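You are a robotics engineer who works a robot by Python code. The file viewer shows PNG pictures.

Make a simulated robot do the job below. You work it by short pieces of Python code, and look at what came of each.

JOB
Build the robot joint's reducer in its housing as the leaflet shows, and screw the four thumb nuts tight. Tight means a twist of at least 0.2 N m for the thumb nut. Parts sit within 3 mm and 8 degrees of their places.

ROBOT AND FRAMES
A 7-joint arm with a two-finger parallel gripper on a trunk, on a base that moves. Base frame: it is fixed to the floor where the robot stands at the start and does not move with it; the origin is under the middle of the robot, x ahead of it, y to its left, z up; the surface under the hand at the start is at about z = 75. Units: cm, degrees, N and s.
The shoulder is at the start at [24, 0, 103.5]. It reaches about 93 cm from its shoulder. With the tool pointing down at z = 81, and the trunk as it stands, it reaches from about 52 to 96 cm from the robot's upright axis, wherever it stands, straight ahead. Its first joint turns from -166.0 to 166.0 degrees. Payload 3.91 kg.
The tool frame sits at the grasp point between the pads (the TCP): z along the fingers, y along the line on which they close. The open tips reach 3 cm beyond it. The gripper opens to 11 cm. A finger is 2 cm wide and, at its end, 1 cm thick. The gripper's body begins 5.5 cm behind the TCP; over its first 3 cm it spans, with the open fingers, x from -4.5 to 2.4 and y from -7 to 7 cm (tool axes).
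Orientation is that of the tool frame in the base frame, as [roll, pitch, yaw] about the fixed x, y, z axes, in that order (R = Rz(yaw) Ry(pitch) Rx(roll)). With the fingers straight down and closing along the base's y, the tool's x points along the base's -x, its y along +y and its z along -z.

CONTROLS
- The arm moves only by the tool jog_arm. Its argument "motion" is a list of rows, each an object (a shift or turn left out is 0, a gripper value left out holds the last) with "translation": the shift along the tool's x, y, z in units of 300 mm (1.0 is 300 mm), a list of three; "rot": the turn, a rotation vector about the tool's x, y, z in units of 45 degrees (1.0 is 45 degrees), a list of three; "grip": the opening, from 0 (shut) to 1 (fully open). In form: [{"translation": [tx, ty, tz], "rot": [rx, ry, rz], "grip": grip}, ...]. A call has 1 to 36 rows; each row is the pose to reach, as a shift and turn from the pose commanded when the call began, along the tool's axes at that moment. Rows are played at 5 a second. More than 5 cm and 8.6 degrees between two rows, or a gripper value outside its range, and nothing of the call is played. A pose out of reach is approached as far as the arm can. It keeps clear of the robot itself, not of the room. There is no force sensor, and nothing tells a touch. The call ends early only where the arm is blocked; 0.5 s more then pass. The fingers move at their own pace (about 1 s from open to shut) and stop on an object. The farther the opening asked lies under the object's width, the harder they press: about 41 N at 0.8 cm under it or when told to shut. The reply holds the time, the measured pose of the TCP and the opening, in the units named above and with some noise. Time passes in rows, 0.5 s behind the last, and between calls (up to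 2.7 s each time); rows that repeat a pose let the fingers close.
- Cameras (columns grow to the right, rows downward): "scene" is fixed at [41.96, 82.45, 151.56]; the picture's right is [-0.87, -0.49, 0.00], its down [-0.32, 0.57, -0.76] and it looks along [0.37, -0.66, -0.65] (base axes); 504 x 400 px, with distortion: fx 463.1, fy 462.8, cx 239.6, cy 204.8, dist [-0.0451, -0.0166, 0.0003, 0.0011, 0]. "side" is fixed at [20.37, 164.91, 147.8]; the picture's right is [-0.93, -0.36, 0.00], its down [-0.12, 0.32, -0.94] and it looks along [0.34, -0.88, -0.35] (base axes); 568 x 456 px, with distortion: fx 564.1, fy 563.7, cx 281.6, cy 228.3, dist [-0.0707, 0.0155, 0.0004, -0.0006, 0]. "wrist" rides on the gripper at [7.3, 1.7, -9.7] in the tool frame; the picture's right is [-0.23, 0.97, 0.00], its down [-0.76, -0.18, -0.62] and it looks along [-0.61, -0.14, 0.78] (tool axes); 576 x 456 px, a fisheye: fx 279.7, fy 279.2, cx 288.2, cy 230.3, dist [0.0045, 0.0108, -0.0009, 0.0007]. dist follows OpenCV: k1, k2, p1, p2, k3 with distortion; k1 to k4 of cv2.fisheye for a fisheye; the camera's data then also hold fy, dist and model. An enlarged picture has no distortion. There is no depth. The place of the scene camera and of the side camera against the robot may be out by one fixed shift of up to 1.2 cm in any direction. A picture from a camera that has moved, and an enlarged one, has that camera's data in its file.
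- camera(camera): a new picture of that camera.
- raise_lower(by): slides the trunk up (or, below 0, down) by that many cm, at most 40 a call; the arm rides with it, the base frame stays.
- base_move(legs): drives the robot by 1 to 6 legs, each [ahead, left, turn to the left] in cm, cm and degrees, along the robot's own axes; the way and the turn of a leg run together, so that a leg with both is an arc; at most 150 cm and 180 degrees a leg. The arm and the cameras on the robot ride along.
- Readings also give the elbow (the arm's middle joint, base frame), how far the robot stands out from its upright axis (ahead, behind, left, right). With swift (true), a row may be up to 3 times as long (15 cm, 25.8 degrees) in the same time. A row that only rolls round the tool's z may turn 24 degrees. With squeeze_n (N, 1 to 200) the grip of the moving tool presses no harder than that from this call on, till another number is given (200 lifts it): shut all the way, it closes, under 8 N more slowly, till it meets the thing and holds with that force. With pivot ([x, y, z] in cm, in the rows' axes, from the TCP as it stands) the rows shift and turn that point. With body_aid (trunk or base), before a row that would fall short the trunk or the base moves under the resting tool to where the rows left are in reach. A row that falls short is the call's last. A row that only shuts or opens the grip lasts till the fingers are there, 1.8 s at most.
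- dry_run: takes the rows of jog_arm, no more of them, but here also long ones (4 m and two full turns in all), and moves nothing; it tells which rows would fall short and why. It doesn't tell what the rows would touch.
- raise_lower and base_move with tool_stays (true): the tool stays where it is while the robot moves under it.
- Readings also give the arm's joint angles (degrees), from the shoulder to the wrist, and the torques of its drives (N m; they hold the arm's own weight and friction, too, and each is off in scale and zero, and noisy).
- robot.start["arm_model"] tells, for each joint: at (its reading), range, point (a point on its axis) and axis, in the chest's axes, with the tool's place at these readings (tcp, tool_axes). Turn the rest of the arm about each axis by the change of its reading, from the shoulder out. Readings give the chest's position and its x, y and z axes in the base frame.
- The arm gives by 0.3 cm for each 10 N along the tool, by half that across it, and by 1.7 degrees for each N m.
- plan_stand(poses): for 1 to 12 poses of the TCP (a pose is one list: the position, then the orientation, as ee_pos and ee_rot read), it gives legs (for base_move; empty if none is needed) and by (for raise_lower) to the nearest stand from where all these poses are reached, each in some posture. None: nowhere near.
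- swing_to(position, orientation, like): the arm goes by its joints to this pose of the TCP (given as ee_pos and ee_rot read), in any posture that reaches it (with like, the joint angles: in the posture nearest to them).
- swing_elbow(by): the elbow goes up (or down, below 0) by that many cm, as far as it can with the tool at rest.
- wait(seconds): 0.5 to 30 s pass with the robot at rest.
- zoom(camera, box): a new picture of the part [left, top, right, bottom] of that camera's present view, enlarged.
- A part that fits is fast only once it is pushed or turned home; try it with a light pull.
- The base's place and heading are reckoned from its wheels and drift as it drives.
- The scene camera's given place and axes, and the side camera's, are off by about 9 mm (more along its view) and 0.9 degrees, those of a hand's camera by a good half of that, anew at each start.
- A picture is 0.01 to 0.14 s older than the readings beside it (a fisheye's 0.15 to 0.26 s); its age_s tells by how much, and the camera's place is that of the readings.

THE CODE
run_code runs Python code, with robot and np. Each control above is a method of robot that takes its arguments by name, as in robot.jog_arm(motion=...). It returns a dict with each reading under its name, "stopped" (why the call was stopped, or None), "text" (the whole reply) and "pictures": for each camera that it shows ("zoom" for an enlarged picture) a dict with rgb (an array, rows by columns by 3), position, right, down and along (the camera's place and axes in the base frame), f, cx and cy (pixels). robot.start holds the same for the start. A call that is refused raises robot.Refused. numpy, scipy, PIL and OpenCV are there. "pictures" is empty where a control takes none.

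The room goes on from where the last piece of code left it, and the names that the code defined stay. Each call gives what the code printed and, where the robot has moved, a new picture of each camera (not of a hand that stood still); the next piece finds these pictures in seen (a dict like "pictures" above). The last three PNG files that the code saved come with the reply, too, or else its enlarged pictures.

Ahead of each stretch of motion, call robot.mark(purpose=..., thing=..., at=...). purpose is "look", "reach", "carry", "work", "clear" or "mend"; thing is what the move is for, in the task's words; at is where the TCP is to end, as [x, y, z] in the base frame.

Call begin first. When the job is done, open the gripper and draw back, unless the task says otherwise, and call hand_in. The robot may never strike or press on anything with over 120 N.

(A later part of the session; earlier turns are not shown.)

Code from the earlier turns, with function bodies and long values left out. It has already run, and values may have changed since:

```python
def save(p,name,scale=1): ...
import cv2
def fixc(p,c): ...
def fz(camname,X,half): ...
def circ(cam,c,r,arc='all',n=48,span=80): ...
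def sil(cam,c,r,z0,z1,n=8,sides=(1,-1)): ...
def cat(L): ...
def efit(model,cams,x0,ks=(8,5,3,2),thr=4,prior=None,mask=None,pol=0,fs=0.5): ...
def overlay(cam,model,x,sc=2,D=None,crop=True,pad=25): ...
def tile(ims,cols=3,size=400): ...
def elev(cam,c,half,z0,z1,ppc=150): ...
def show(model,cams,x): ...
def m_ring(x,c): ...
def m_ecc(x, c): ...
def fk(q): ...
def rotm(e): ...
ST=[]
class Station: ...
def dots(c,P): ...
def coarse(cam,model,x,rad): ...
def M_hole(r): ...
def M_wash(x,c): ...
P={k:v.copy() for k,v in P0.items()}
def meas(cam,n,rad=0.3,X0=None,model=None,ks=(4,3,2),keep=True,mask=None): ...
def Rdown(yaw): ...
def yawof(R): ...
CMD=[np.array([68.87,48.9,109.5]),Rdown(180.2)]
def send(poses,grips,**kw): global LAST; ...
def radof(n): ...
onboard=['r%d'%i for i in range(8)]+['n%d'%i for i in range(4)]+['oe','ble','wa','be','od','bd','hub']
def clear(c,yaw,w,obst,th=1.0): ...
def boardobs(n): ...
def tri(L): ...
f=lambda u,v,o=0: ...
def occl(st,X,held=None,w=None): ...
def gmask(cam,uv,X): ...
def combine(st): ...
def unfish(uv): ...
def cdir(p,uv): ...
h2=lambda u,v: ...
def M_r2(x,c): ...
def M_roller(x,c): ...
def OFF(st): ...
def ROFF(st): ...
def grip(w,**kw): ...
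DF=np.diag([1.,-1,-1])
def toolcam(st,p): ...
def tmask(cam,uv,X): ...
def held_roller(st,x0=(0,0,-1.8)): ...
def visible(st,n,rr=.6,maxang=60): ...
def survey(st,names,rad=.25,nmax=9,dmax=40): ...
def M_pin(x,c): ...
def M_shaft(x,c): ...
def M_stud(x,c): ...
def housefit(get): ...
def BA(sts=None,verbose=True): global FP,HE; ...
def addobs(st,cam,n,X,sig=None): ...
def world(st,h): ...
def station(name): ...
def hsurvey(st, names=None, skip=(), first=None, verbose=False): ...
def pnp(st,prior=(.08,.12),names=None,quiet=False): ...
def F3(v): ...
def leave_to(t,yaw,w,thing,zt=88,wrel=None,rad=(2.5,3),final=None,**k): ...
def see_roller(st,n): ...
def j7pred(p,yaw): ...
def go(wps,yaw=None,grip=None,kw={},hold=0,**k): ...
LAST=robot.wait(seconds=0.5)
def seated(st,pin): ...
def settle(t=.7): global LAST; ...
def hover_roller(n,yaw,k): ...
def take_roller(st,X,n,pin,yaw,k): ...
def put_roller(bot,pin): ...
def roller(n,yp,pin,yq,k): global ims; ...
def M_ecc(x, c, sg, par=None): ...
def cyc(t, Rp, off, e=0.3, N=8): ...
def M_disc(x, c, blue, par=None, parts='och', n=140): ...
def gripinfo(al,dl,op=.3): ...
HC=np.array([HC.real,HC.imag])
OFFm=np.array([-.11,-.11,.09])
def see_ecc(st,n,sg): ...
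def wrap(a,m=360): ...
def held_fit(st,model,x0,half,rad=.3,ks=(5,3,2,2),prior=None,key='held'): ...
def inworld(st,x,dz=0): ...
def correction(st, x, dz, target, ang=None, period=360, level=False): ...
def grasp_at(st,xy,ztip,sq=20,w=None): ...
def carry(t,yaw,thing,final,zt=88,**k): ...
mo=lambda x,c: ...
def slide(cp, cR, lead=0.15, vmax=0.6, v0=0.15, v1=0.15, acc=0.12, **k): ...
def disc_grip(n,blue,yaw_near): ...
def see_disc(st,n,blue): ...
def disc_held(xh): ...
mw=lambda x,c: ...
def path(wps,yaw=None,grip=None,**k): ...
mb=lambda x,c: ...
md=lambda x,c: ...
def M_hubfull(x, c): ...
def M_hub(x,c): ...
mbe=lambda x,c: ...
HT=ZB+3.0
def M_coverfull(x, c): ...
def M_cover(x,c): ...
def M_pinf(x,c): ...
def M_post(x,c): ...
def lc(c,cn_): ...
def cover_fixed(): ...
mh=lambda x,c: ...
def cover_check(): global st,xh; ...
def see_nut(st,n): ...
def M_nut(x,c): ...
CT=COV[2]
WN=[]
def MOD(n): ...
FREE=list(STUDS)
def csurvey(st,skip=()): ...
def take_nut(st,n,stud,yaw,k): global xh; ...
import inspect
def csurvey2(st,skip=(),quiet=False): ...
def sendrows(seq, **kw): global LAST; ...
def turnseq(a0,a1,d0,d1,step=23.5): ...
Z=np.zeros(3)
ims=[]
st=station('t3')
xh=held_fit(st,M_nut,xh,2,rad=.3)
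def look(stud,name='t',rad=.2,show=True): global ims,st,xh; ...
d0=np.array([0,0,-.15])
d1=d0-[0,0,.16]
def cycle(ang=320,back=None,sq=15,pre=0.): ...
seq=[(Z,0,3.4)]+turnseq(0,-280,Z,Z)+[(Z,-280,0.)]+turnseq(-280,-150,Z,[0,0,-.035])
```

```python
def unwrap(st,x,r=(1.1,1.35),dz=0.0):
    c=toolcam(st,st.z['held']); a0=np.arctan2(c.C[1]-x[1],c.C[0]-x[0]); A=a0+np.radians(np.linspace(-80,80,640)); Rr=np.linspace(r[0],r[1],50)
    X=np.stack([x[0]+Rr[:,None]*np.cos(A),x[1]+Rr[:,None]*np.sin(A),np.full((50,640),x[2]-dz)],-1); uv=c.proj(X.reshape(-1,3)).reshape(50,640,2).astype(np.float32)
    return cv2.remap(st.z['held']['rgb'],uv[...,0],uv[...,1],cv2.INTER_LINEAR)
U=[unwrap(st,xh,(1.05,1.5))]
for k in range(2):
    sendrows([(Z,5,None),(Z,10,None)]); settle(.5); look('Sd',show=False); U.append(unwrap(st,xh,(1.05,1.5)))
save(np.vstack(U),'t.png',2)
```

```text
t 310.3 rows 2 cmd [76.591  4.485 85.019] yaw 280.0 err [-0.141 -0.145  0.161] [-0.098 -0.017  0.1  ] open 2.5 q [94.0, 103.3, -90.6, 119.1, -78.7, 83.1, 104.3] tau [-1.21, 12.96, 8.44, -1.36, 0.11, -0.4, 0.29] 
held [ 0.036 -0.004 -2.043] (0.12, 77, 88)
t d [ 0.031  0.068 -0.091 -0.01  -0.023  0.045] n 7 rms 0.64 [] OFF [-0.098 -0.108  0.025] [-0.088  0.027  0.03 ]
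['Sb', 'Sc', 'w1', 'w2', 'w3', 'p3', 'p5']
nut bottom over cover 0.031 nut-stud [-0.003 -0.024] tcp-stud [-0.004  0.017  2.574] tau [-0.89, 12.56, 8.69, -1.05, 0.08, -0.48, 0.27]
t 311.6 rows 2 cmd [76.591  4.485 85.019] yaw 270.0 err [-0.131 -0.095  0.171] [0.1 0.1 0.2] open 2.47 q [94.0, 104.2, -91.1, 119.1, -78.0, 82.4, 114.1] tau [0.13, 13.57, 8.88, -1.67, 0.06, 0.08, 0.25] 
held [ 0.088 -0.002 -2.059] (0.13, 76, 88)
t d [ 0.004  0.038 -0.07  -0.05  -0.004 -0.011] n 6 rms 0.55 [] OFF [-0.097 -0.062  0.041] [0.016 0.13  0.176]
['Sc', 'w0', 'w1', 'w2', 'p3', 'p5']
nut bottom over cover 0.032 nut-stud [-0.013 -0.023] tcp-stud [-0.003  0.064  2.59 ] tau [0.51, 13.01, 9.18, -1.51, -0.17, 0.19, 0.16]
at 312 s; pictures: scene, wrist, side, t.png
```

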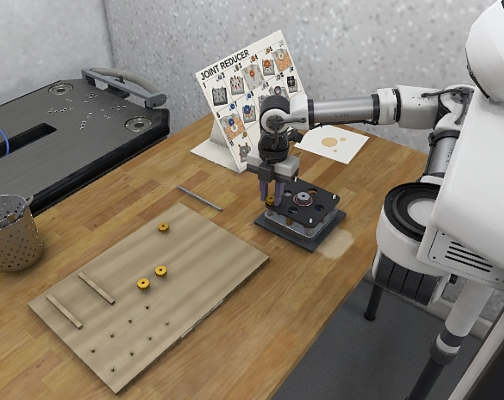

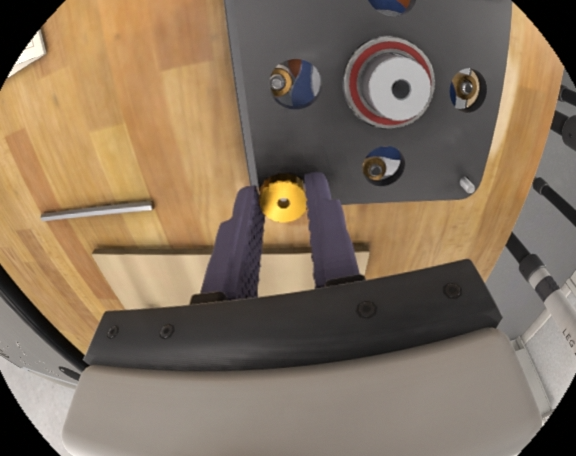

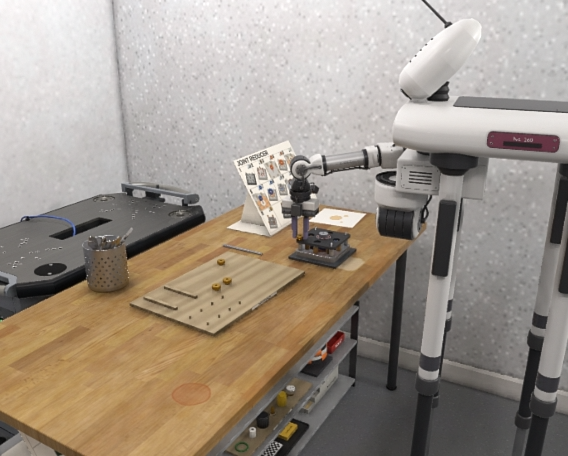

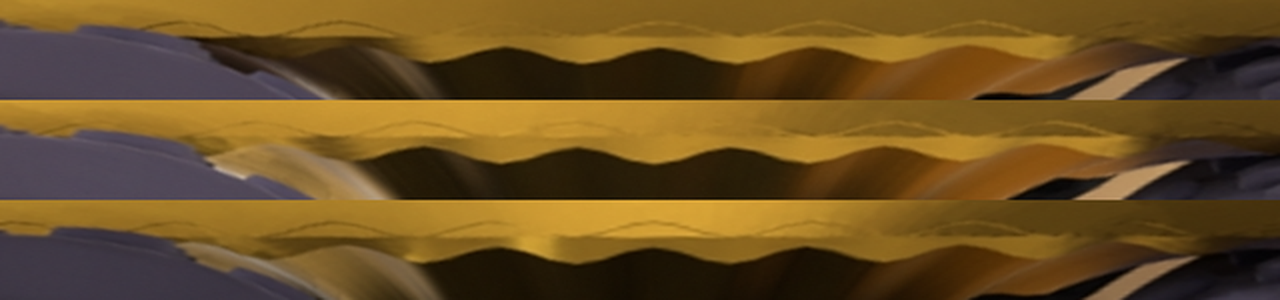

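```python
U=[U[-1]]
sendrows([(Z,0,0.),(Z,0,None),(Z,5,None),(Z,10,None)],squeeze_n=200); settle(.5); look('Sd',show=False); U.append(unwrap(st,xh,(1.05,1.5)))
save(np.vstack(U),'t.png',2)
```

```text
t 313.2 rows 4 cmd [76.591  4.485 85.019] yaw 260.0 err [-0.131 -0.145  0.171] [-0.065  0.214  0.5  ] open 2.39 q [94.0, 104.5, -91.1, 119.0, -77.7, 82.2, 123.7] tau [0.57, 13.03, 8.72, -1.28, 0.01, -0.02, 0.39] 
held [ 0.033  0.003 -2.074] (0.1, 74, 88)
t d [-0.011  0.041 -0.064 -0.016 -0.034  0.016] n 6 rms 0.43 [] OFF [-0.097 -0.101  0.037] [-0.019  0.079  0.283]
['Sc', 'w0', 'w1', 'w2', 'p3', 'p5']
nut bottom over cover 0.013 nut-stud [-0.011 -0.01 ] tcp-stud [-0.003  0.025  2.587] tau [0.18, 12.9, 8.38, -1.37, 0.03, -0.04, 0.3]
at 314 s; pictures: scene, wrist, side, t.png
```

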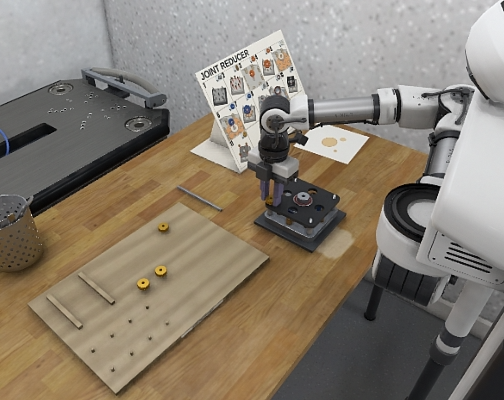

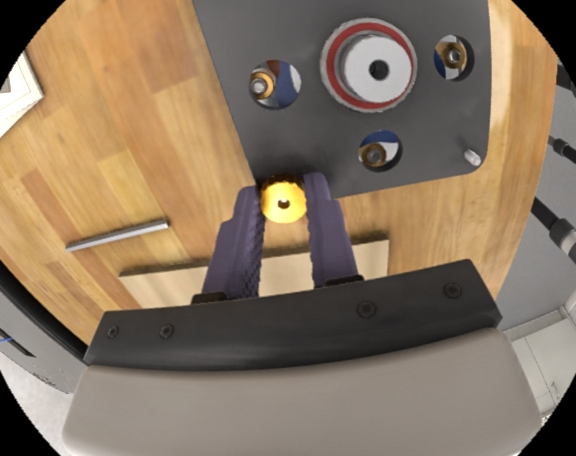

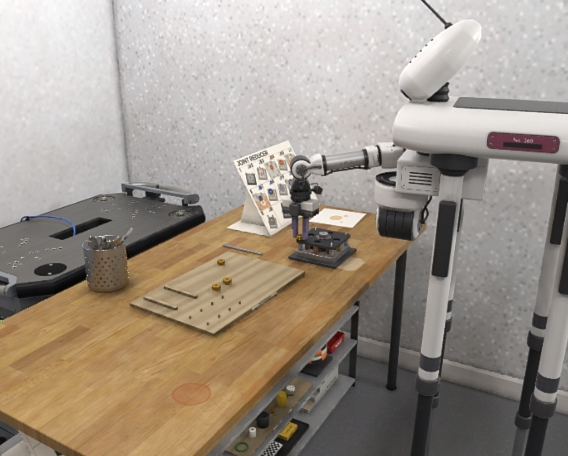

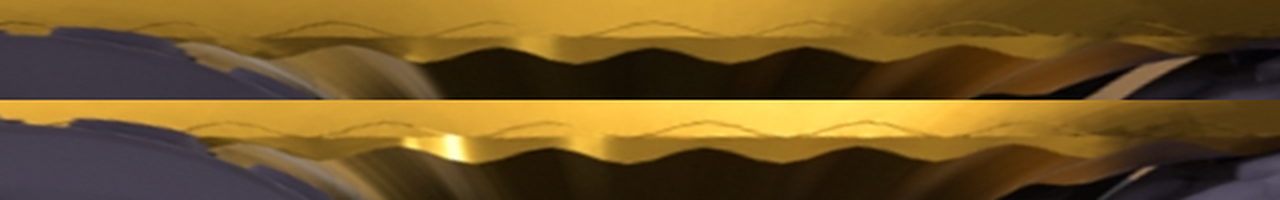

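```python
U=[U[-1]]
for k in range(2):
    sendrows([(Z,5,None),(Z,10,None)]); settle(.5); look('Sd',show=False); U.append(unwrap(st,xh,(1.05,1.5)))
save(np.vstack(U),'t.png',2)
```

```text
t 314.4 rows 2 cmd [76.591  4.485 85.019] yaw 250.0 err [-0.131 -0.135  0.171] [0.128 0.06  0.5  ] open 2.39 q [94.0, 105.4, -91.6, 119.0, -77.1, 81.3, 133.6] tau [0.33, 12.84, 8.09, -1.39, 0.1, 0.08, 0.41] 
held [ 0.047  0.004 -2.074] (0.11, 74, 88)
t d [-0.006  0.064 -0.06   0.027 -0.05   0.061] n 6 rms 0.46 [] OFF [-0.087 -0.091  0.038] [-0.008  0.053  0.207]
['Sc', 'w1', 'w2', 'p3', 'p5', 'p7']
nut bottom over cover 0.014 nut-stud [-0.009 -0.011] tcp-stud [0.007 0.035 2.587] tau [0.54, 12.87, 8.19, -1.48, -0.03, 0.17, 0.33]
t 315.6 rows 2 cmd [76.591  4.485 85.019] yaw 240.0 err [-0.131 -0.135  0.171] [ 0.037 -0.136  0.4  ] open 2.39 q [94.1, 106.3, -92.2, 119.1, -76.5, 80.2, 143.2] tau [1.65, 13.24, 7.61, -1.23, 0.14, 0.62, 0.47] 
held [ 0.042  0.005 -2.079] (0.11, 74, 88)
t d [ 0.046  0.049 -0.074 -0.024 -0.034  0.046] n 6 rms 0.56 [] OFF [-0.087 -0.099  0.035] [ 0.098 -0.041  0.283]
['Sa', 'Sc', 'w0', 'w1', 'p5', 'p7']
nut bottom over cover 0.006 nut-stud [-0.007 -0.007] tcp-stud [0.007 0.027 2.584] tau [1.47, 13.31, 7.52, -1.29, 0.09, 0.75, 0.34]
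at 316 s; pictures: scene, wrist, side, t.png
```

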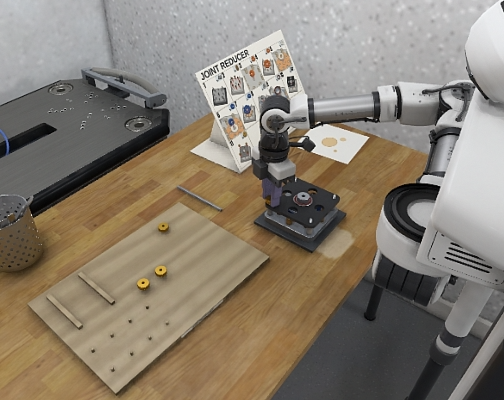

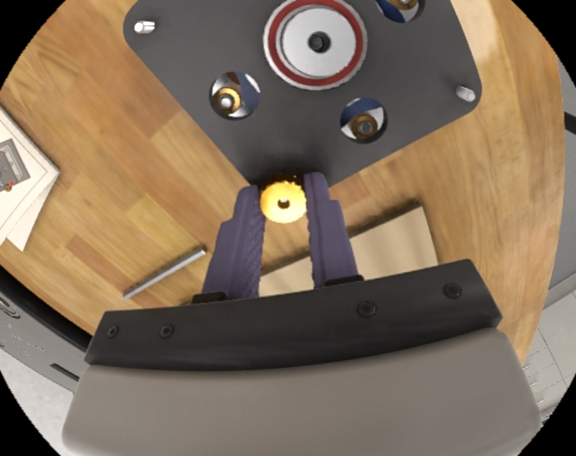

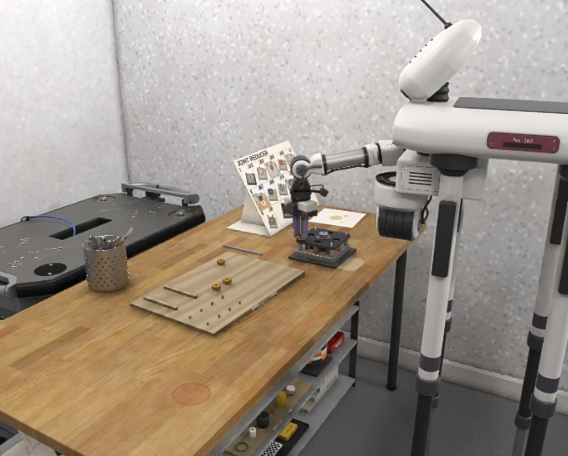

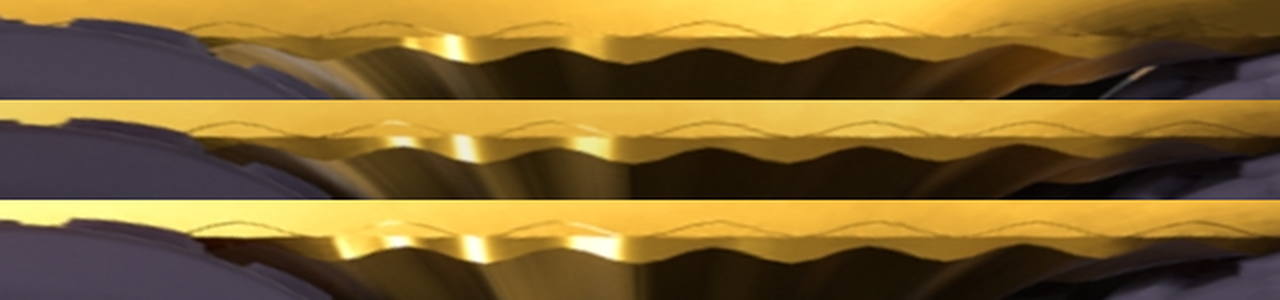

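```python
U=[U[-1]]
sendrows([(Z,11,None),(Z,22,None)]); settle(.5); look('Sd',show=False); U.append(unwrap(st,xh,(1.05,1.5)))
save(np.vstack(U),'t.png',2)
```

```text
t 316.9 rows 2 cmd [76.591  4.485 85.019] yaw 218.0 err [-0.131 -0.145  0.171] [-0.062  0.079  0.4  ] open 2.39 q [93.8, 107.6, -93.4, 119.1, -76.0, 78.8, 165.2] tau [0.84, 11.54, 7.25, -1.34, 0.03, 0.11, 0.47] 
held [ 0.043  0.003 -2.063] (0.11, 74, 88)
t d [ 0.055  0.049 -0.069 -0.026 -0.03   0.079] n 6 rms 0.53 [] OFF [-0.077 -0.111  0.031] [-0.014  0.07   0.131]
['Sa', 'Sc', 'w0', 'w1', 'p5', 'p7']
nut bottom over cover 0.018 nut-stud [-0.019 -0.015] tcp-stud [0.017 0.015 2.58 ] tau [0.56, 12.13, 7.09, -1.49, 0.05, 0.12, 0.35]
at 317 s; pictures: scene, wrist, side, t.png
```

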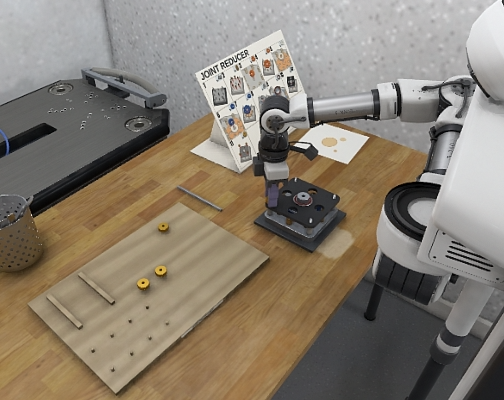

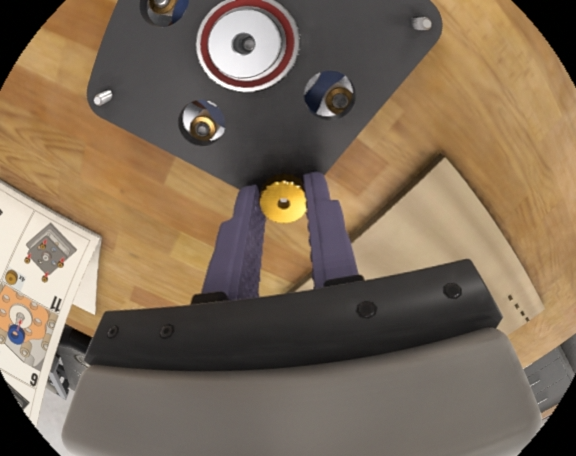

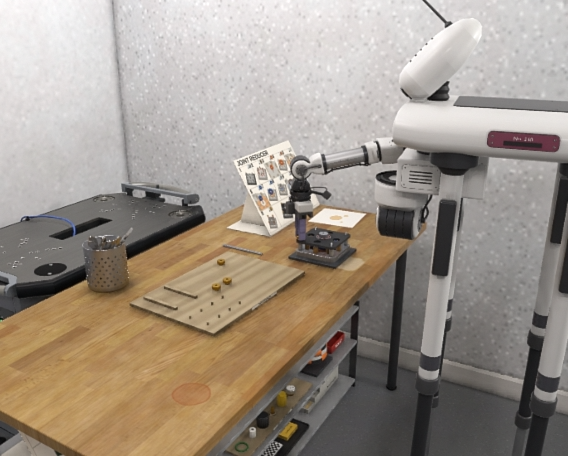

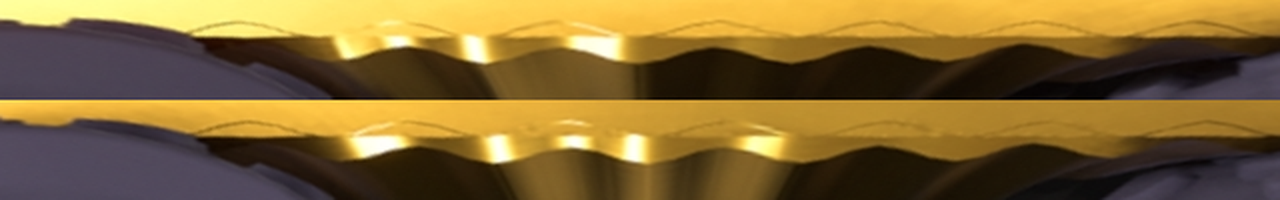

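```python
U=[U[-1]]
seq=[(Z,0,3.4)]+turnseq(0,-90,Z,Z)+[(Z,-90,0.)]+turnseq(-90,-55,Z,Z,step=12)
sendrows(seq,squeeze_n=200); look('Sd',show=False); U.append(unwrap(st,xh,(1.05,1.5)))
save(np.vstack(U),'t.png',2)
```

```text
t 321.3 rows 9 cmd [76.591  4.485 85.019] yaw 273.0 err [-0.261 -0.115  0.001] [0.2   0.012 0.7  ] open 2.4 q [94.0, 103.4, -90.6, 118.9, -78.3, 83.1, 110.6] tau [1.0, 13.27, 8.5, -2.29, -0.39, -0.15, 0.55] 
held [ 0.039  0.003 -2.043] (0.17, 73, 88)
t d [ 0.012 -0.254 -0.122 -0.056 -0.019  0.096] n 3 rms 0.79 [] OFF [-0.16  -0.359 -0.063] [0.146 0.017 0.788]
['w1', 'p3', 'p5']
nut bottom over cover -0.057 nut-stud [-0.062 -0.264] tcp-stud [-0.066 -0.234  2.486] tau [1.0, 13.27, 8.5, -2.29, -0.39, -0.15, 0.55]
at 321 s; pictures: scene, wrist, side, t.png
```

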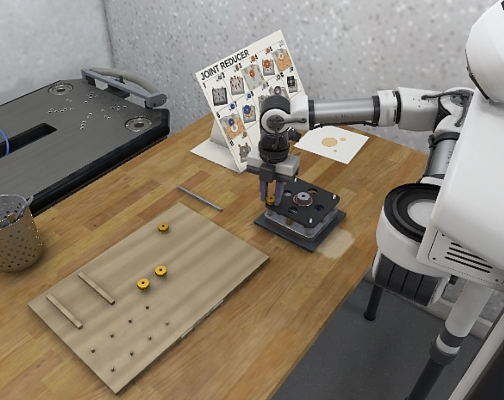

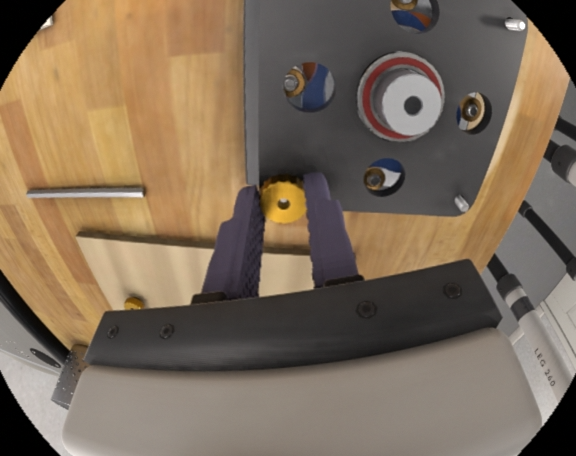

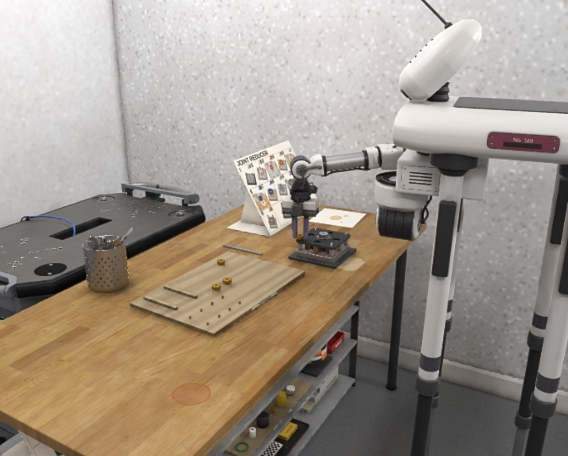

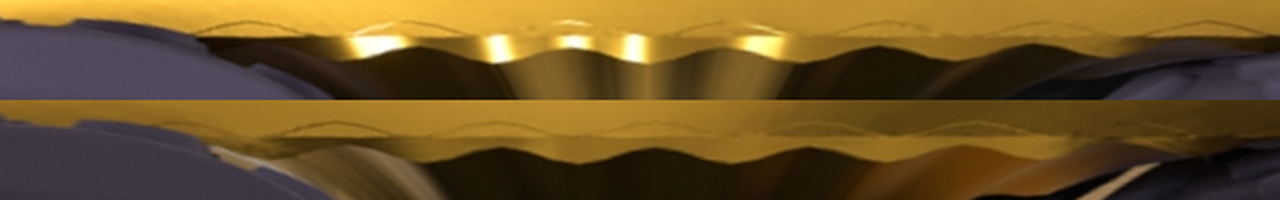

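```python
print(onboard)
ims=[]
for cn_ in ['side','scene']:
    for n in ['Sa','Sb','Sc']:
        c=lc(fz(cn_,P[n],2),cn_); X=meas(c,n,.15,model=lambda x,c: cat([circ(c,x[:3],.2,'far'),circ(c,x[:3]-np.array([0,0,.15]),.3,(75,105)),circ(c,x[:3]-np.array([0,0,.5]),.3,(75,105)),circ(c,x[:3]-np.array([0,0,.15]),.3,(-105,-75)),circ(c,x[:3]-np.array([0,0,.5]),.3,(-105,-75))]))
        print(cn_,n,X-P[n],efit.q)
save(tile(ims,6,200),'t.png')
for n in ['n1','n2','n3']: print(n,[(y,round(j7pred(P[n],y)),round(float(clear(P[n],y,3.5,boardobs(n))),2)) for y in (30,45,60,75,90,120)])
print([(s,j7pred(P[s],0)) for s in ['Sa','Sb','Sc','Sd']])
```

```text
['n1', 'n2', 'n3']
side Sa [-0.118  0.373  0.   ] (0.5, 25, 40)
side Sb [0.005 0.03  0.   ] (0.3, 40, 40)
side Sc [-0.001  0.011  0.   ] (0.28, 39, 40)
scene Sa [-0.014  0.03   0.   ] (0.24, 36, 40)
scene Sb [-0.01   0.019  0.   ] (0.1, 40, 40)
scene Sc [-0.013  0.012  0.   ] (0.19, 40, 40)
n1 [(30, 29, 1.21), (45, 14, 1.88), (60, -1, 2.42), (75, -16, 2.93), (90, -31, 2.57), (120, -61, 1.4)]
n2 [(30, 33, 1.21), (45, 18, 1.88), (60, 3, 2.42), (75, -12, 2.93), (90, -27, 2.57), (120, -57, 1.4)]
n3 [(30, 7, 9.0), (45, -8, 9.0), (60, -23, 9.0), (75, -38, 9.0), (90, -53, 9.0), (120, -83, 9.0)]
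[('Sa', np.float64(7.6873951765417345)), ('Sb', np.float64(6.245549263502957)), ('Sc', np.float64(26.497061414018624)), ('Sd', np.float64(25.774616789621042))]
at 321 s; pictures: t.png
```

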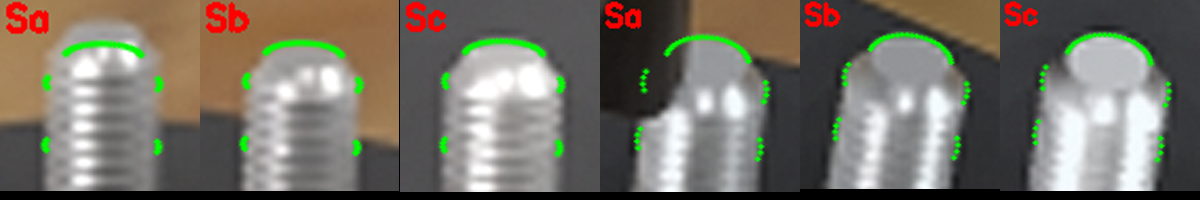

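```python
FREE.remove('Sd'); ims=[]
n='n3'; t=P[n]+[0,0,3.7]-OFFm
leave_to(t,60,3.5,('thumb nut 1','thumb nut 2'),zt=88.5,final=P[n]+[0,0,2.05],yspan=(.1,.92))
settle(.6); st=station('h'+n); X=see_nut(st,n); save(tile(ims,2,500),'t.png')
```

```text
t 321.8 rows 1 cmd [76.591  4.485 85.019] yaw 273.0 err [-0.261 -0.135  0.011] [0.1   0.005 0.1  ] open 3.5 q [94.1, 103.5, -90.6, 119.0, -78.4, 83.0, 111.3] tau [0.22, 12.45, 8.56, -1.17, -0.03, 0.15, 0.17] chest z 100.94 
t 328.2 rows 30 cmd [97.248 20.721 81.319] yaw 60.0 err [-0.078 -0.191  0.131] [-0.037  0.137 -0.   ] open 3.5 q [51.9, 93.7, -92.3, 88.6, -86.2, 87.8, -23.2] tau [-0.04, 16.51, 9.21, -0.43, -0.01, 0.14, 0.1] chest z 100.94 
n3 seen - map [ 0.067 -0.033  0.038] (0.12, 81, 88)
at 329 s; pictures: scene, wrist, side, t.png
```

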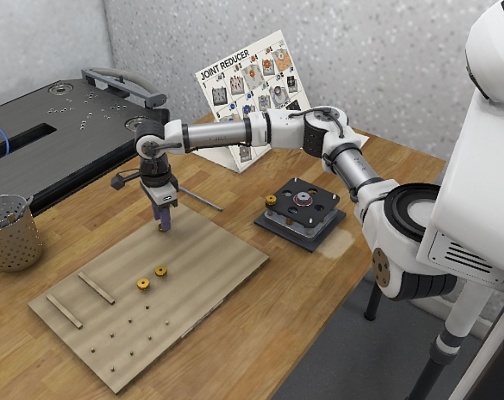

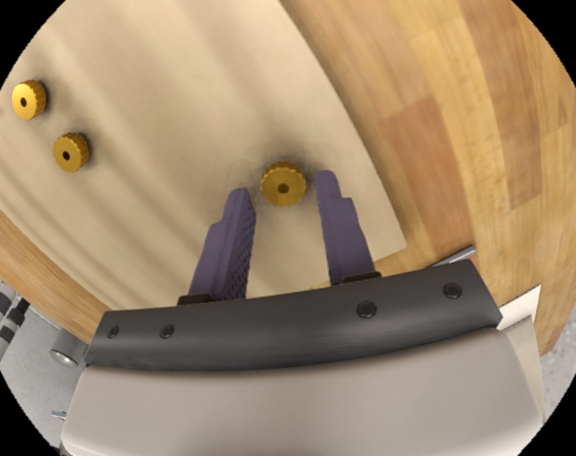

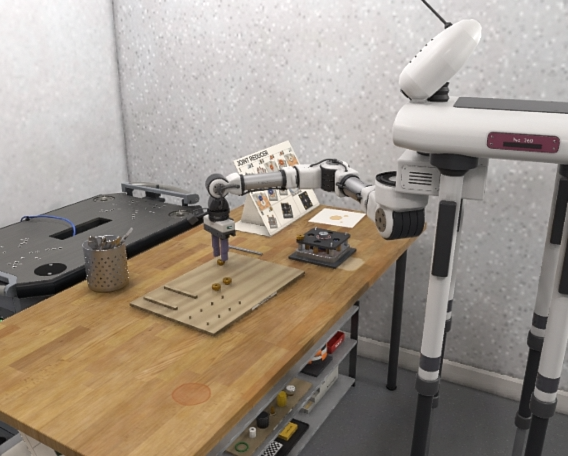

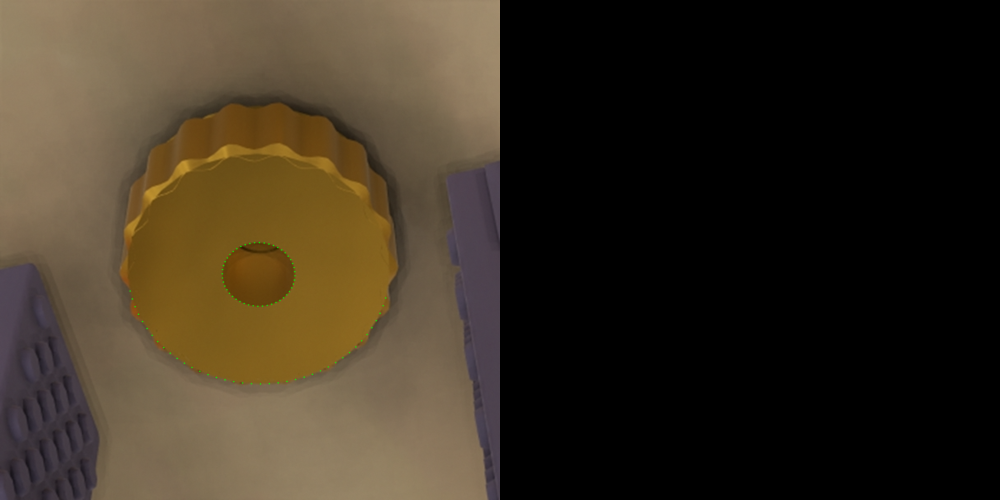

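```python
def take_nut(st,n,stud,yaw,k):
    global xh
    X=see_nut(st,n); d=X[:2]-.3*(OFFm[:2]-(st.tool()[0]-st.cmd[0]-(X-P[n]))[:2])
    grasp_at(st,d,X[2]-1.0,sq=200); onboard.remove(n)
    st=station('g'); ST.remove(st); xh=held_fit(st,M_nut,[0,0,-2.05],2); assert 2.3<LAST['opening']<2.7 and efit.q[1]>50
    tgt=P[stud]+[0,0,.4]; t=tgt-Rdown(yaw)@DF@(xh-[0,0,1.5])-np.array([-.07,-.13,.05])
    robot.mark(purpose='carry',thing='thumb nut %d'%k,at=F3(t-[0,0,1.0])); assert abs(j7pred(t,yaw))<166
    go([[CMD[0][0],CMD[0][1],88.5],[t[0],t[1],89.3],t],yaw=yaw,rad=[4,2.2],v1=.15,yspan=(.08,.92)); settle(.6)
    st=station('o'+stud); xh=held_fit(st,M_nut,xh,2,rad=0); st.held=[([-1.3,-1.3,2],[1.3,1.3,3.2])]; csurvey2(st,skip=[stud]); correction(st,xh,1.5,P[stud]); return st
ims=[]
st=take_nut(st,'n3','Sb',170,2); save(tile(ims,4,280),'t.png')
a=lc(fz('side',P['Sb']+[0,0,.5],2.5),'side'); save(a.p,'a.png')
```

```text
n3 seen - map [ 0.066 -0.035  0.035] (0.13, 82, 88)
down [-0.021  0.04  -1.654]
t 330.6 rows 6 cmd [97.228 20.761 79.665] yaw 60.0 err [ 0.012 -0.161  0.075] [-0.036  0.137 -0.1  ] open 2.44 q [51.8, 92.5, -93.6, 88.7, -87.3, 86.6, -23.1] tau [-0.01, 16.86, 9.09, 0.01, -0.06, 0.06, 0.19] chest z 100.94 
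held [-0.023 -0.005 -1.991] (0.13, 74, 88)
t 335.4 rows 22 cmd [63.771 -4.882 86.311] yaw 170.0 err [-0.271 -0.118  0.069] [-0.197  0.035 -0.2  ] open 2.44 q [117.3, 88.5, -79.9, 123.9, -85.8, 99.3, -162.8] tau [-0.04, 12.31, 7.86, 0.18, -0.11, 0.07, 0.17] chest z 101.14 
held [-0.038 -0.003 -2.002] (0.1, 76, 88)
Sc [-0.002  0.002  0.   ] (0.3, 48, 48)
w1 [ 0.014 -0.015  0.   ] (0.46, 39, 48)
w2 [ 0.01  -0.012  0.   ] (1.01, 23, 48)
oSb d [ 0.067  0.008 -0.04  -0.003  0.009  0.011] n 2 rms 0.53 [] OFF [-0.104 -0.032 -0.021] [-0.193  0.11  -0.138]
['Sc', 'w1']
off target [-0.026  0.082  0.318] angle None tilt [-0.11  -0.193]
at 336 s; pictures: scene, wrist, side, t.png, a.png
```

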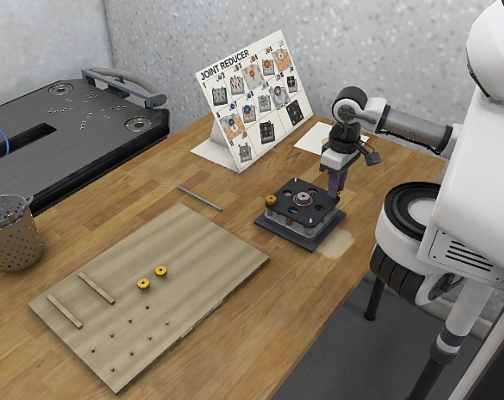

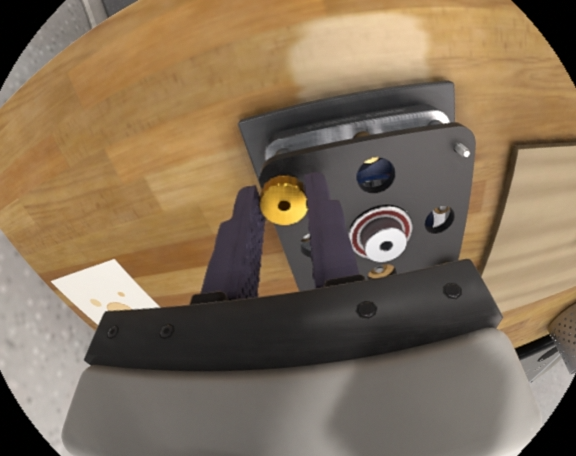

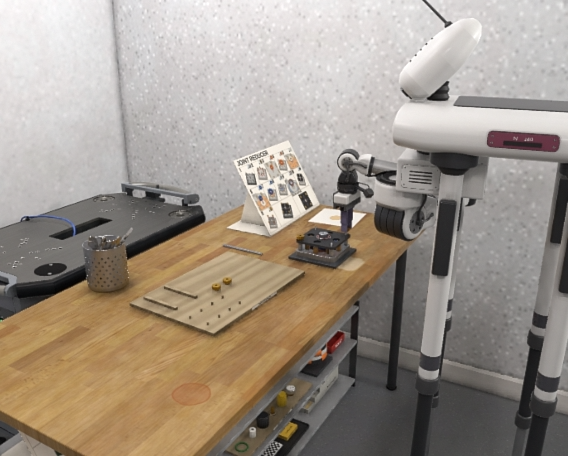

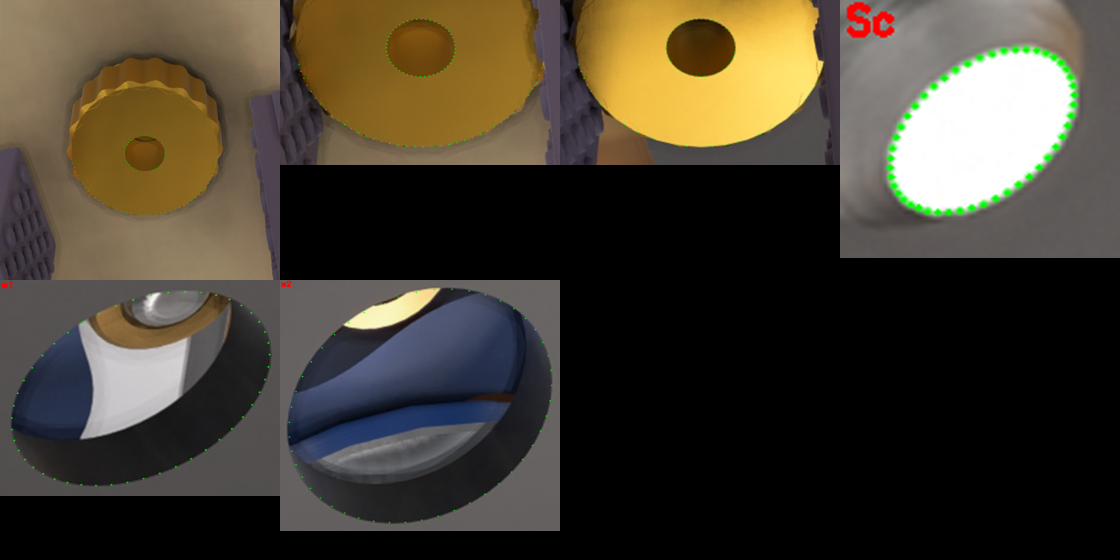

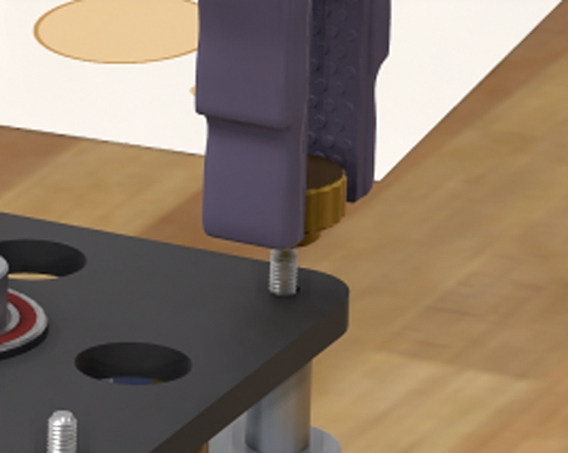

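```python
ims=[]
P['hb']=np.r_[HC,HT]
c=st.zoom(P['hb'],2.2,'hb')
def Mh(x,c): return cat([circ(c,x[:3],x[3]),circ(c,x[:3],x[4],'far')])
save(c.p,'a.png')
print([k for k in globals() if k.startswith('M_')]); 
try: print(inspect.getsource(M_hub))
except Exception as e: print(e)
c2=st.cam(st.z['w2']); X=meas(c2,'w2',0,mask=gmask,ks=(3,2)); addobs(st,c2,'w2',X,sig=.015); pnp(st); correction(st,xh,1.5,P['Sb'])
```

```text
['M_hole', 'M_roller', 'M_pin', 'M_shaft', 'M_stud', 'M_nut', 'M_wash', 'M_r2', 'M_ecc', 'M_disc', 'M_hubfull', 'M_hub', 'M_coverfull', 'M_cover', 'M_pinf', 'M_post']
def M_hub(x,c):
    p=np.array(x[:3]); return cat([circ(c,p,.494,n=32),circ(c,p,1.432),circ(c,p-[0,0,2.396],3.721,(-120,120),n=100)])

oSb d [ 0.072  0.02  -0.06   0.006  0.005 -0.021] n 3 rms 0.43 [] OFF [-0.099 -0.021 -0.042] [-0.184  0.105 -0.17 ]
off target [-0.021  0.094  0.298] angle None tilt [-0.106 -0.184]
at 336 s; pictures: a.png
```

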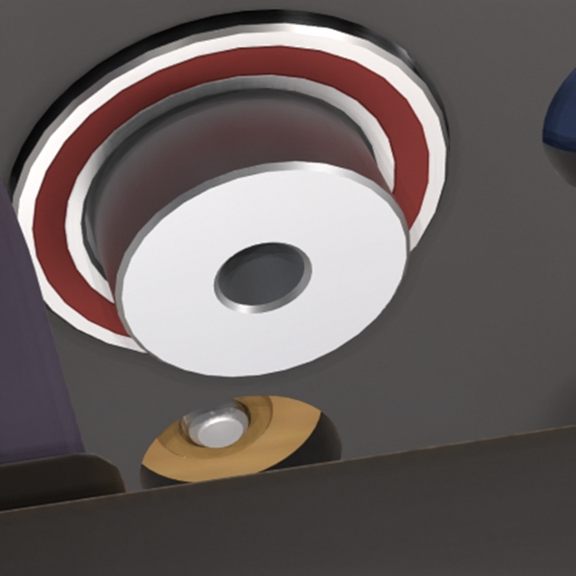

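```python
for w_ in WN: P[w_]=P[w_]+[.008,-.02,0]
M_hubtop=lambda x,c: cat([circ(c,x[:3],.494,n=32),circ(c,x[:3],1.432)])
ims=[]
for it in range(2):
    st.obs=[o for o in st.obs if o[0] not in('p7','hb')]
    c=st.zoom(P['p7'],1.5,'p7',minh=30); X=meas(c,'p7',.1); print('p7',X-P['p7'],efit.q); addobs(st,c,'p7',X,sig=.012)
    c=st.cam(st.z['hb']); X=meas(c,'hb',.1,model=M_hubtop); print('hb',X-P['hb'],efit.q); addobs(st,c,'hb',X,sig=.02)
    pnp(st); cp,cR=correction(st,xh,1.5,P['Sb'])
save(tile(ims,2,400),'t.png')
```

```text
p7 [-0.005  0.014  0.   ] (0.28, 39, 48)
hb [-0.063 -0.033  0.   ] (0.13, 78, 80)
oSb d [ 0.063  0.004 -0.026 -0.021  0.048  0.002] n 5 rms 0.89 [] OFF [-0.107 -0.036 -0.008] [-0.211  0.148 -0.147]
off target [-0.032  0.077  0.332] angle None tilt [-0.148 -0.211]
p7 [0.008 0.001 0.   ] (0.29, 39, 48)
hb [-0.049 -0.045  0.   ] (0.11, 78, 80)
oSb d [ 0.063  0.004 -0.026 -0.021  0.048  0.002] n 5 rms 0.89 [] OFF [-0.107 -0.036 -0.008] [-0.211  0.148 -0.147]
off target [-0.032  0.077  0.332] angle None tilt [-0.149 -0.211]
at 336 s; pictures: t.png
```

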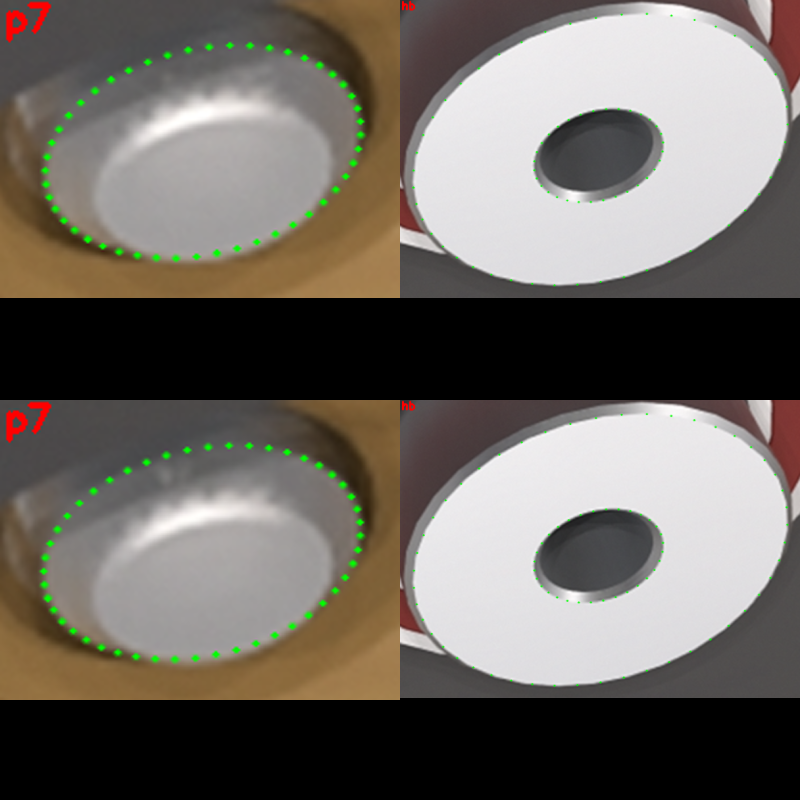

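```python
def set_on(st,stud,k,gain=.65):
    cp,cR=correction(st,xh,1.5,P[stud]+[0,0,-.67]); cp[:2]=CMD[0][:2]+gain*(cp[:2]-CMD[0][:2])
    robot.mark(purpose='carry',thing='thumb nut %d'%k,at=F3(cp))
    slide(cp,cR,lead=.12,vmax=.25,v0=.12,v1=.1); settle(.5)
    return look(stud,rad=0)
h=set_on(st,'Sb',2)
if abs(h-.4)<.09:
    robot.mark(purpose='work',thing='thumb nut 2',at=F3(CMD[0]-[0,0,.4]))
    sendrows(turnseq(0,330,Z,[0,0,-.085])); settle(.5); h=look('Sb',rad=0)
```

```text
off target [-0.032  0.077  1.002] angle None tilt [-0.149 -0.211]
t 337.2 rows 5 cmd [63.792 -4.932 85.309] yaw 170.0 err [-0.202 -0.068  0.201] [-0.081  0.116 -0.2  ] open 2.44 q [117.3, 87.9, -81.0, 124.0, -86.8, 98.7, -162.9] tau [-0.45, 13.22, 8.43, -0.26, -0.23, -0.01, 0.16] chest z 101.14 
held [-0.03  -0.001 -2.01 ] (0.08, 76, 88)
t d [ 0.03  -0.003 -0.005  0.002  0.009 -0.012] n 2 rms 0.14 [] OFF [-0.146 -0.081  0.147] [-0.095  0.157 -0.232]
['Sc', 'w1']
nut bottom over cover 0.478 nut-stud [-0.059 -0.011] tcp-stud [-0.079 -0.001  2.987] tau [-0.21, 12.83, 8.76, -0.12, -0.24, -0.17, 0.2]
t 341.3 rows 15 cmd [63.792 -4.932 85.224] yaw 200.0 err [-0.122 -0.128  0.246] [-0.188 -0.068 -0.5  ] open 2.44 q [117.3, 86.1, -81.0, 124.1, -88.3, 99.7, 167.1] tau [0.93, 11.9, 8.06, 0.41, -0.04, 0.08, 0.1] 
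held [-0.032 -0.003 -2.007] (0.07, 76, 88)
t d [ 0.02   0.025 -0.084 -0.02   0.011  0.011] n 3 rms 0.30 [] OFF [-0.119 -0.093  0.105] [-0.18  -0.057 -0.247]
['Sc', 'w2', 'w3']
nut bottom over cover 0.354 nut-stud [-0.02  -0.011] tcp-stud [-0.052 -0.013  2.86 ] tau [0.31, 13.22, 8.21, 0.15, -0.02, 0.24, 0.11]
at 342 s; pictures: scene, wrist, side, t.png
```

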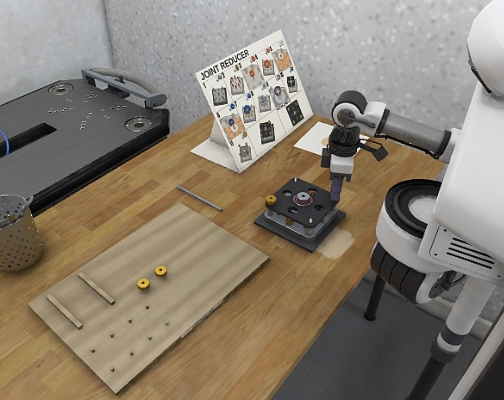

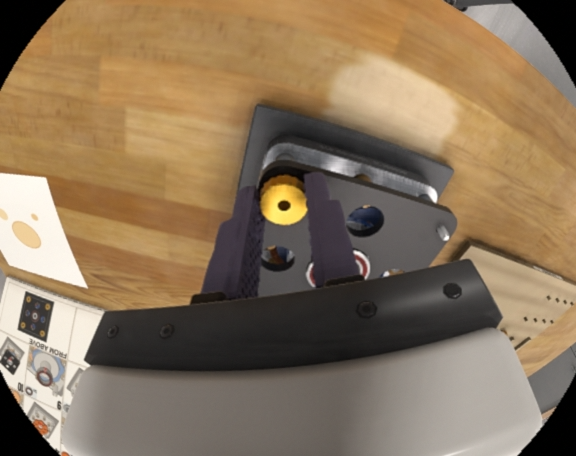

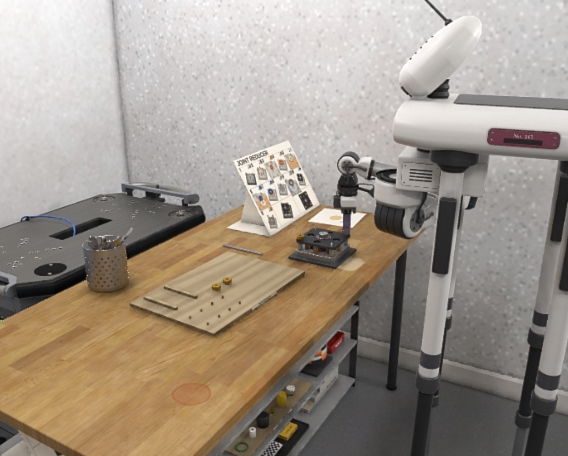

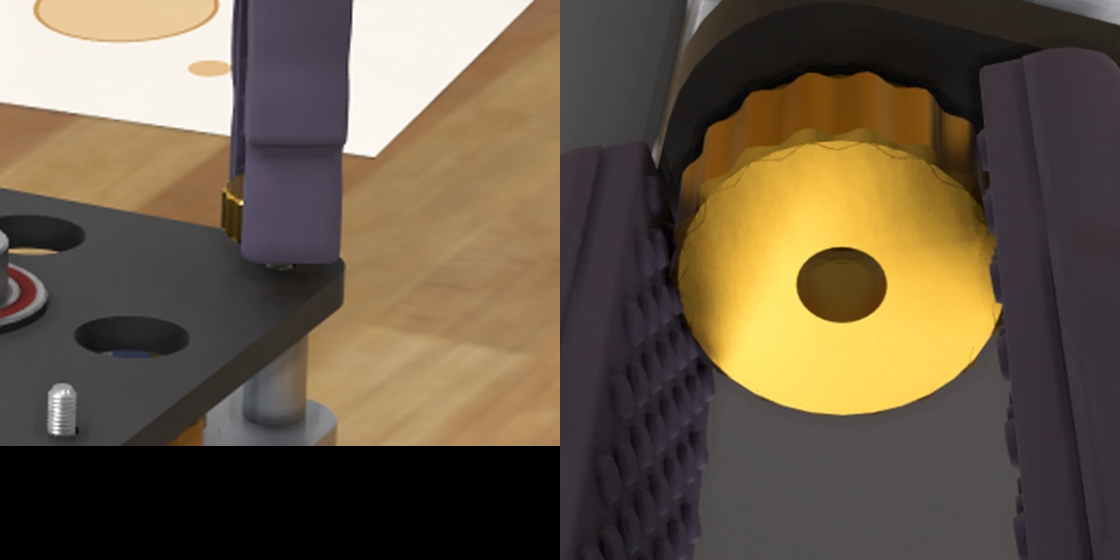

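```python
def cycle(ang=330,back=330,shift=(0,0,0)):
    dz=np.array([0,0,-ang/360*.1]); p_=np.array(shift,float)
    seq=[(Z,0,3.4)]+turnseq(0,-back,Z,p_)+[(p_,-back,0.)]+turnseq(-back,ang-back,p_,p_+dz)
    return sendrows(seq,squeeze_n=200)
tq=lambda: LAST['joint torques'][6]-.145
for k in range(3):
    cycle(shift=(.03,0,.04) if k==0 else (0,0,0))
    if LAST['stopped'] or abs(tq())>.15: break
settle(.5); h=look('Sb')
```

```text
t 349.9 rows 32 cmd [63.822 -4.932 85.173] yaw 200.0 err [-0.102 -0.188  0.017] [ 0.162 -0.154 -0.1  ] open 2.44 q [117.4, 85.9, -81.9, 124.1, -88.8, 98.8, 166.8] tau [1.12, 13.8, 8.57, 0.02, -0.2, 0.64, 0.17] 
t 358.0 rows 32 cmd [63.822 -4.932 85.081] yaw 200.0 err [-0.122 -0.148  0.069] [-0.128  0.06  -0.1  ] open 2.44 q [117.2, 86.2, -81.6, 124.1, -88.6, 99.1, 167.0] tau [0.32, 12.21, 8.14, 0.05, -0.02, 0.09, 0.16] 
t 365.9 rows 32 cmd [63.822 -4.932 84.989] yaw 200.0 err [-0.122 -0.088  0.051] [-0.128  0.06  -0.3  ] open 2.44 q [117.4, 86.6, -81.5, 124.1, -88.2, 98.9, 167.0] tau [0.73, 13.02, 8.35, 0.45, -0.09, 0.04, 0.17] 
held [ 0.024  0.    -1.984] (0.1, 76, 88)
t d [ 0.053 -0.004 -0.063 -0.022  0.001  0.007] n 3 rms 0.28 [] OFF [-0.095 -0.079  0.035] [-0.067 -0.028 -0.177]
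['Sc', 'w2', 'w3']
nut bottom over cover 0.071 nut-stud [-0.018 -0.011] tcp-stud [0.002 0.001 2.554] tau [0.36, 12.48, 8.34, 0.06, -0.1, 0.12, 0.09]
at 366 s; pictures: scene, wrist, side, t.png
```

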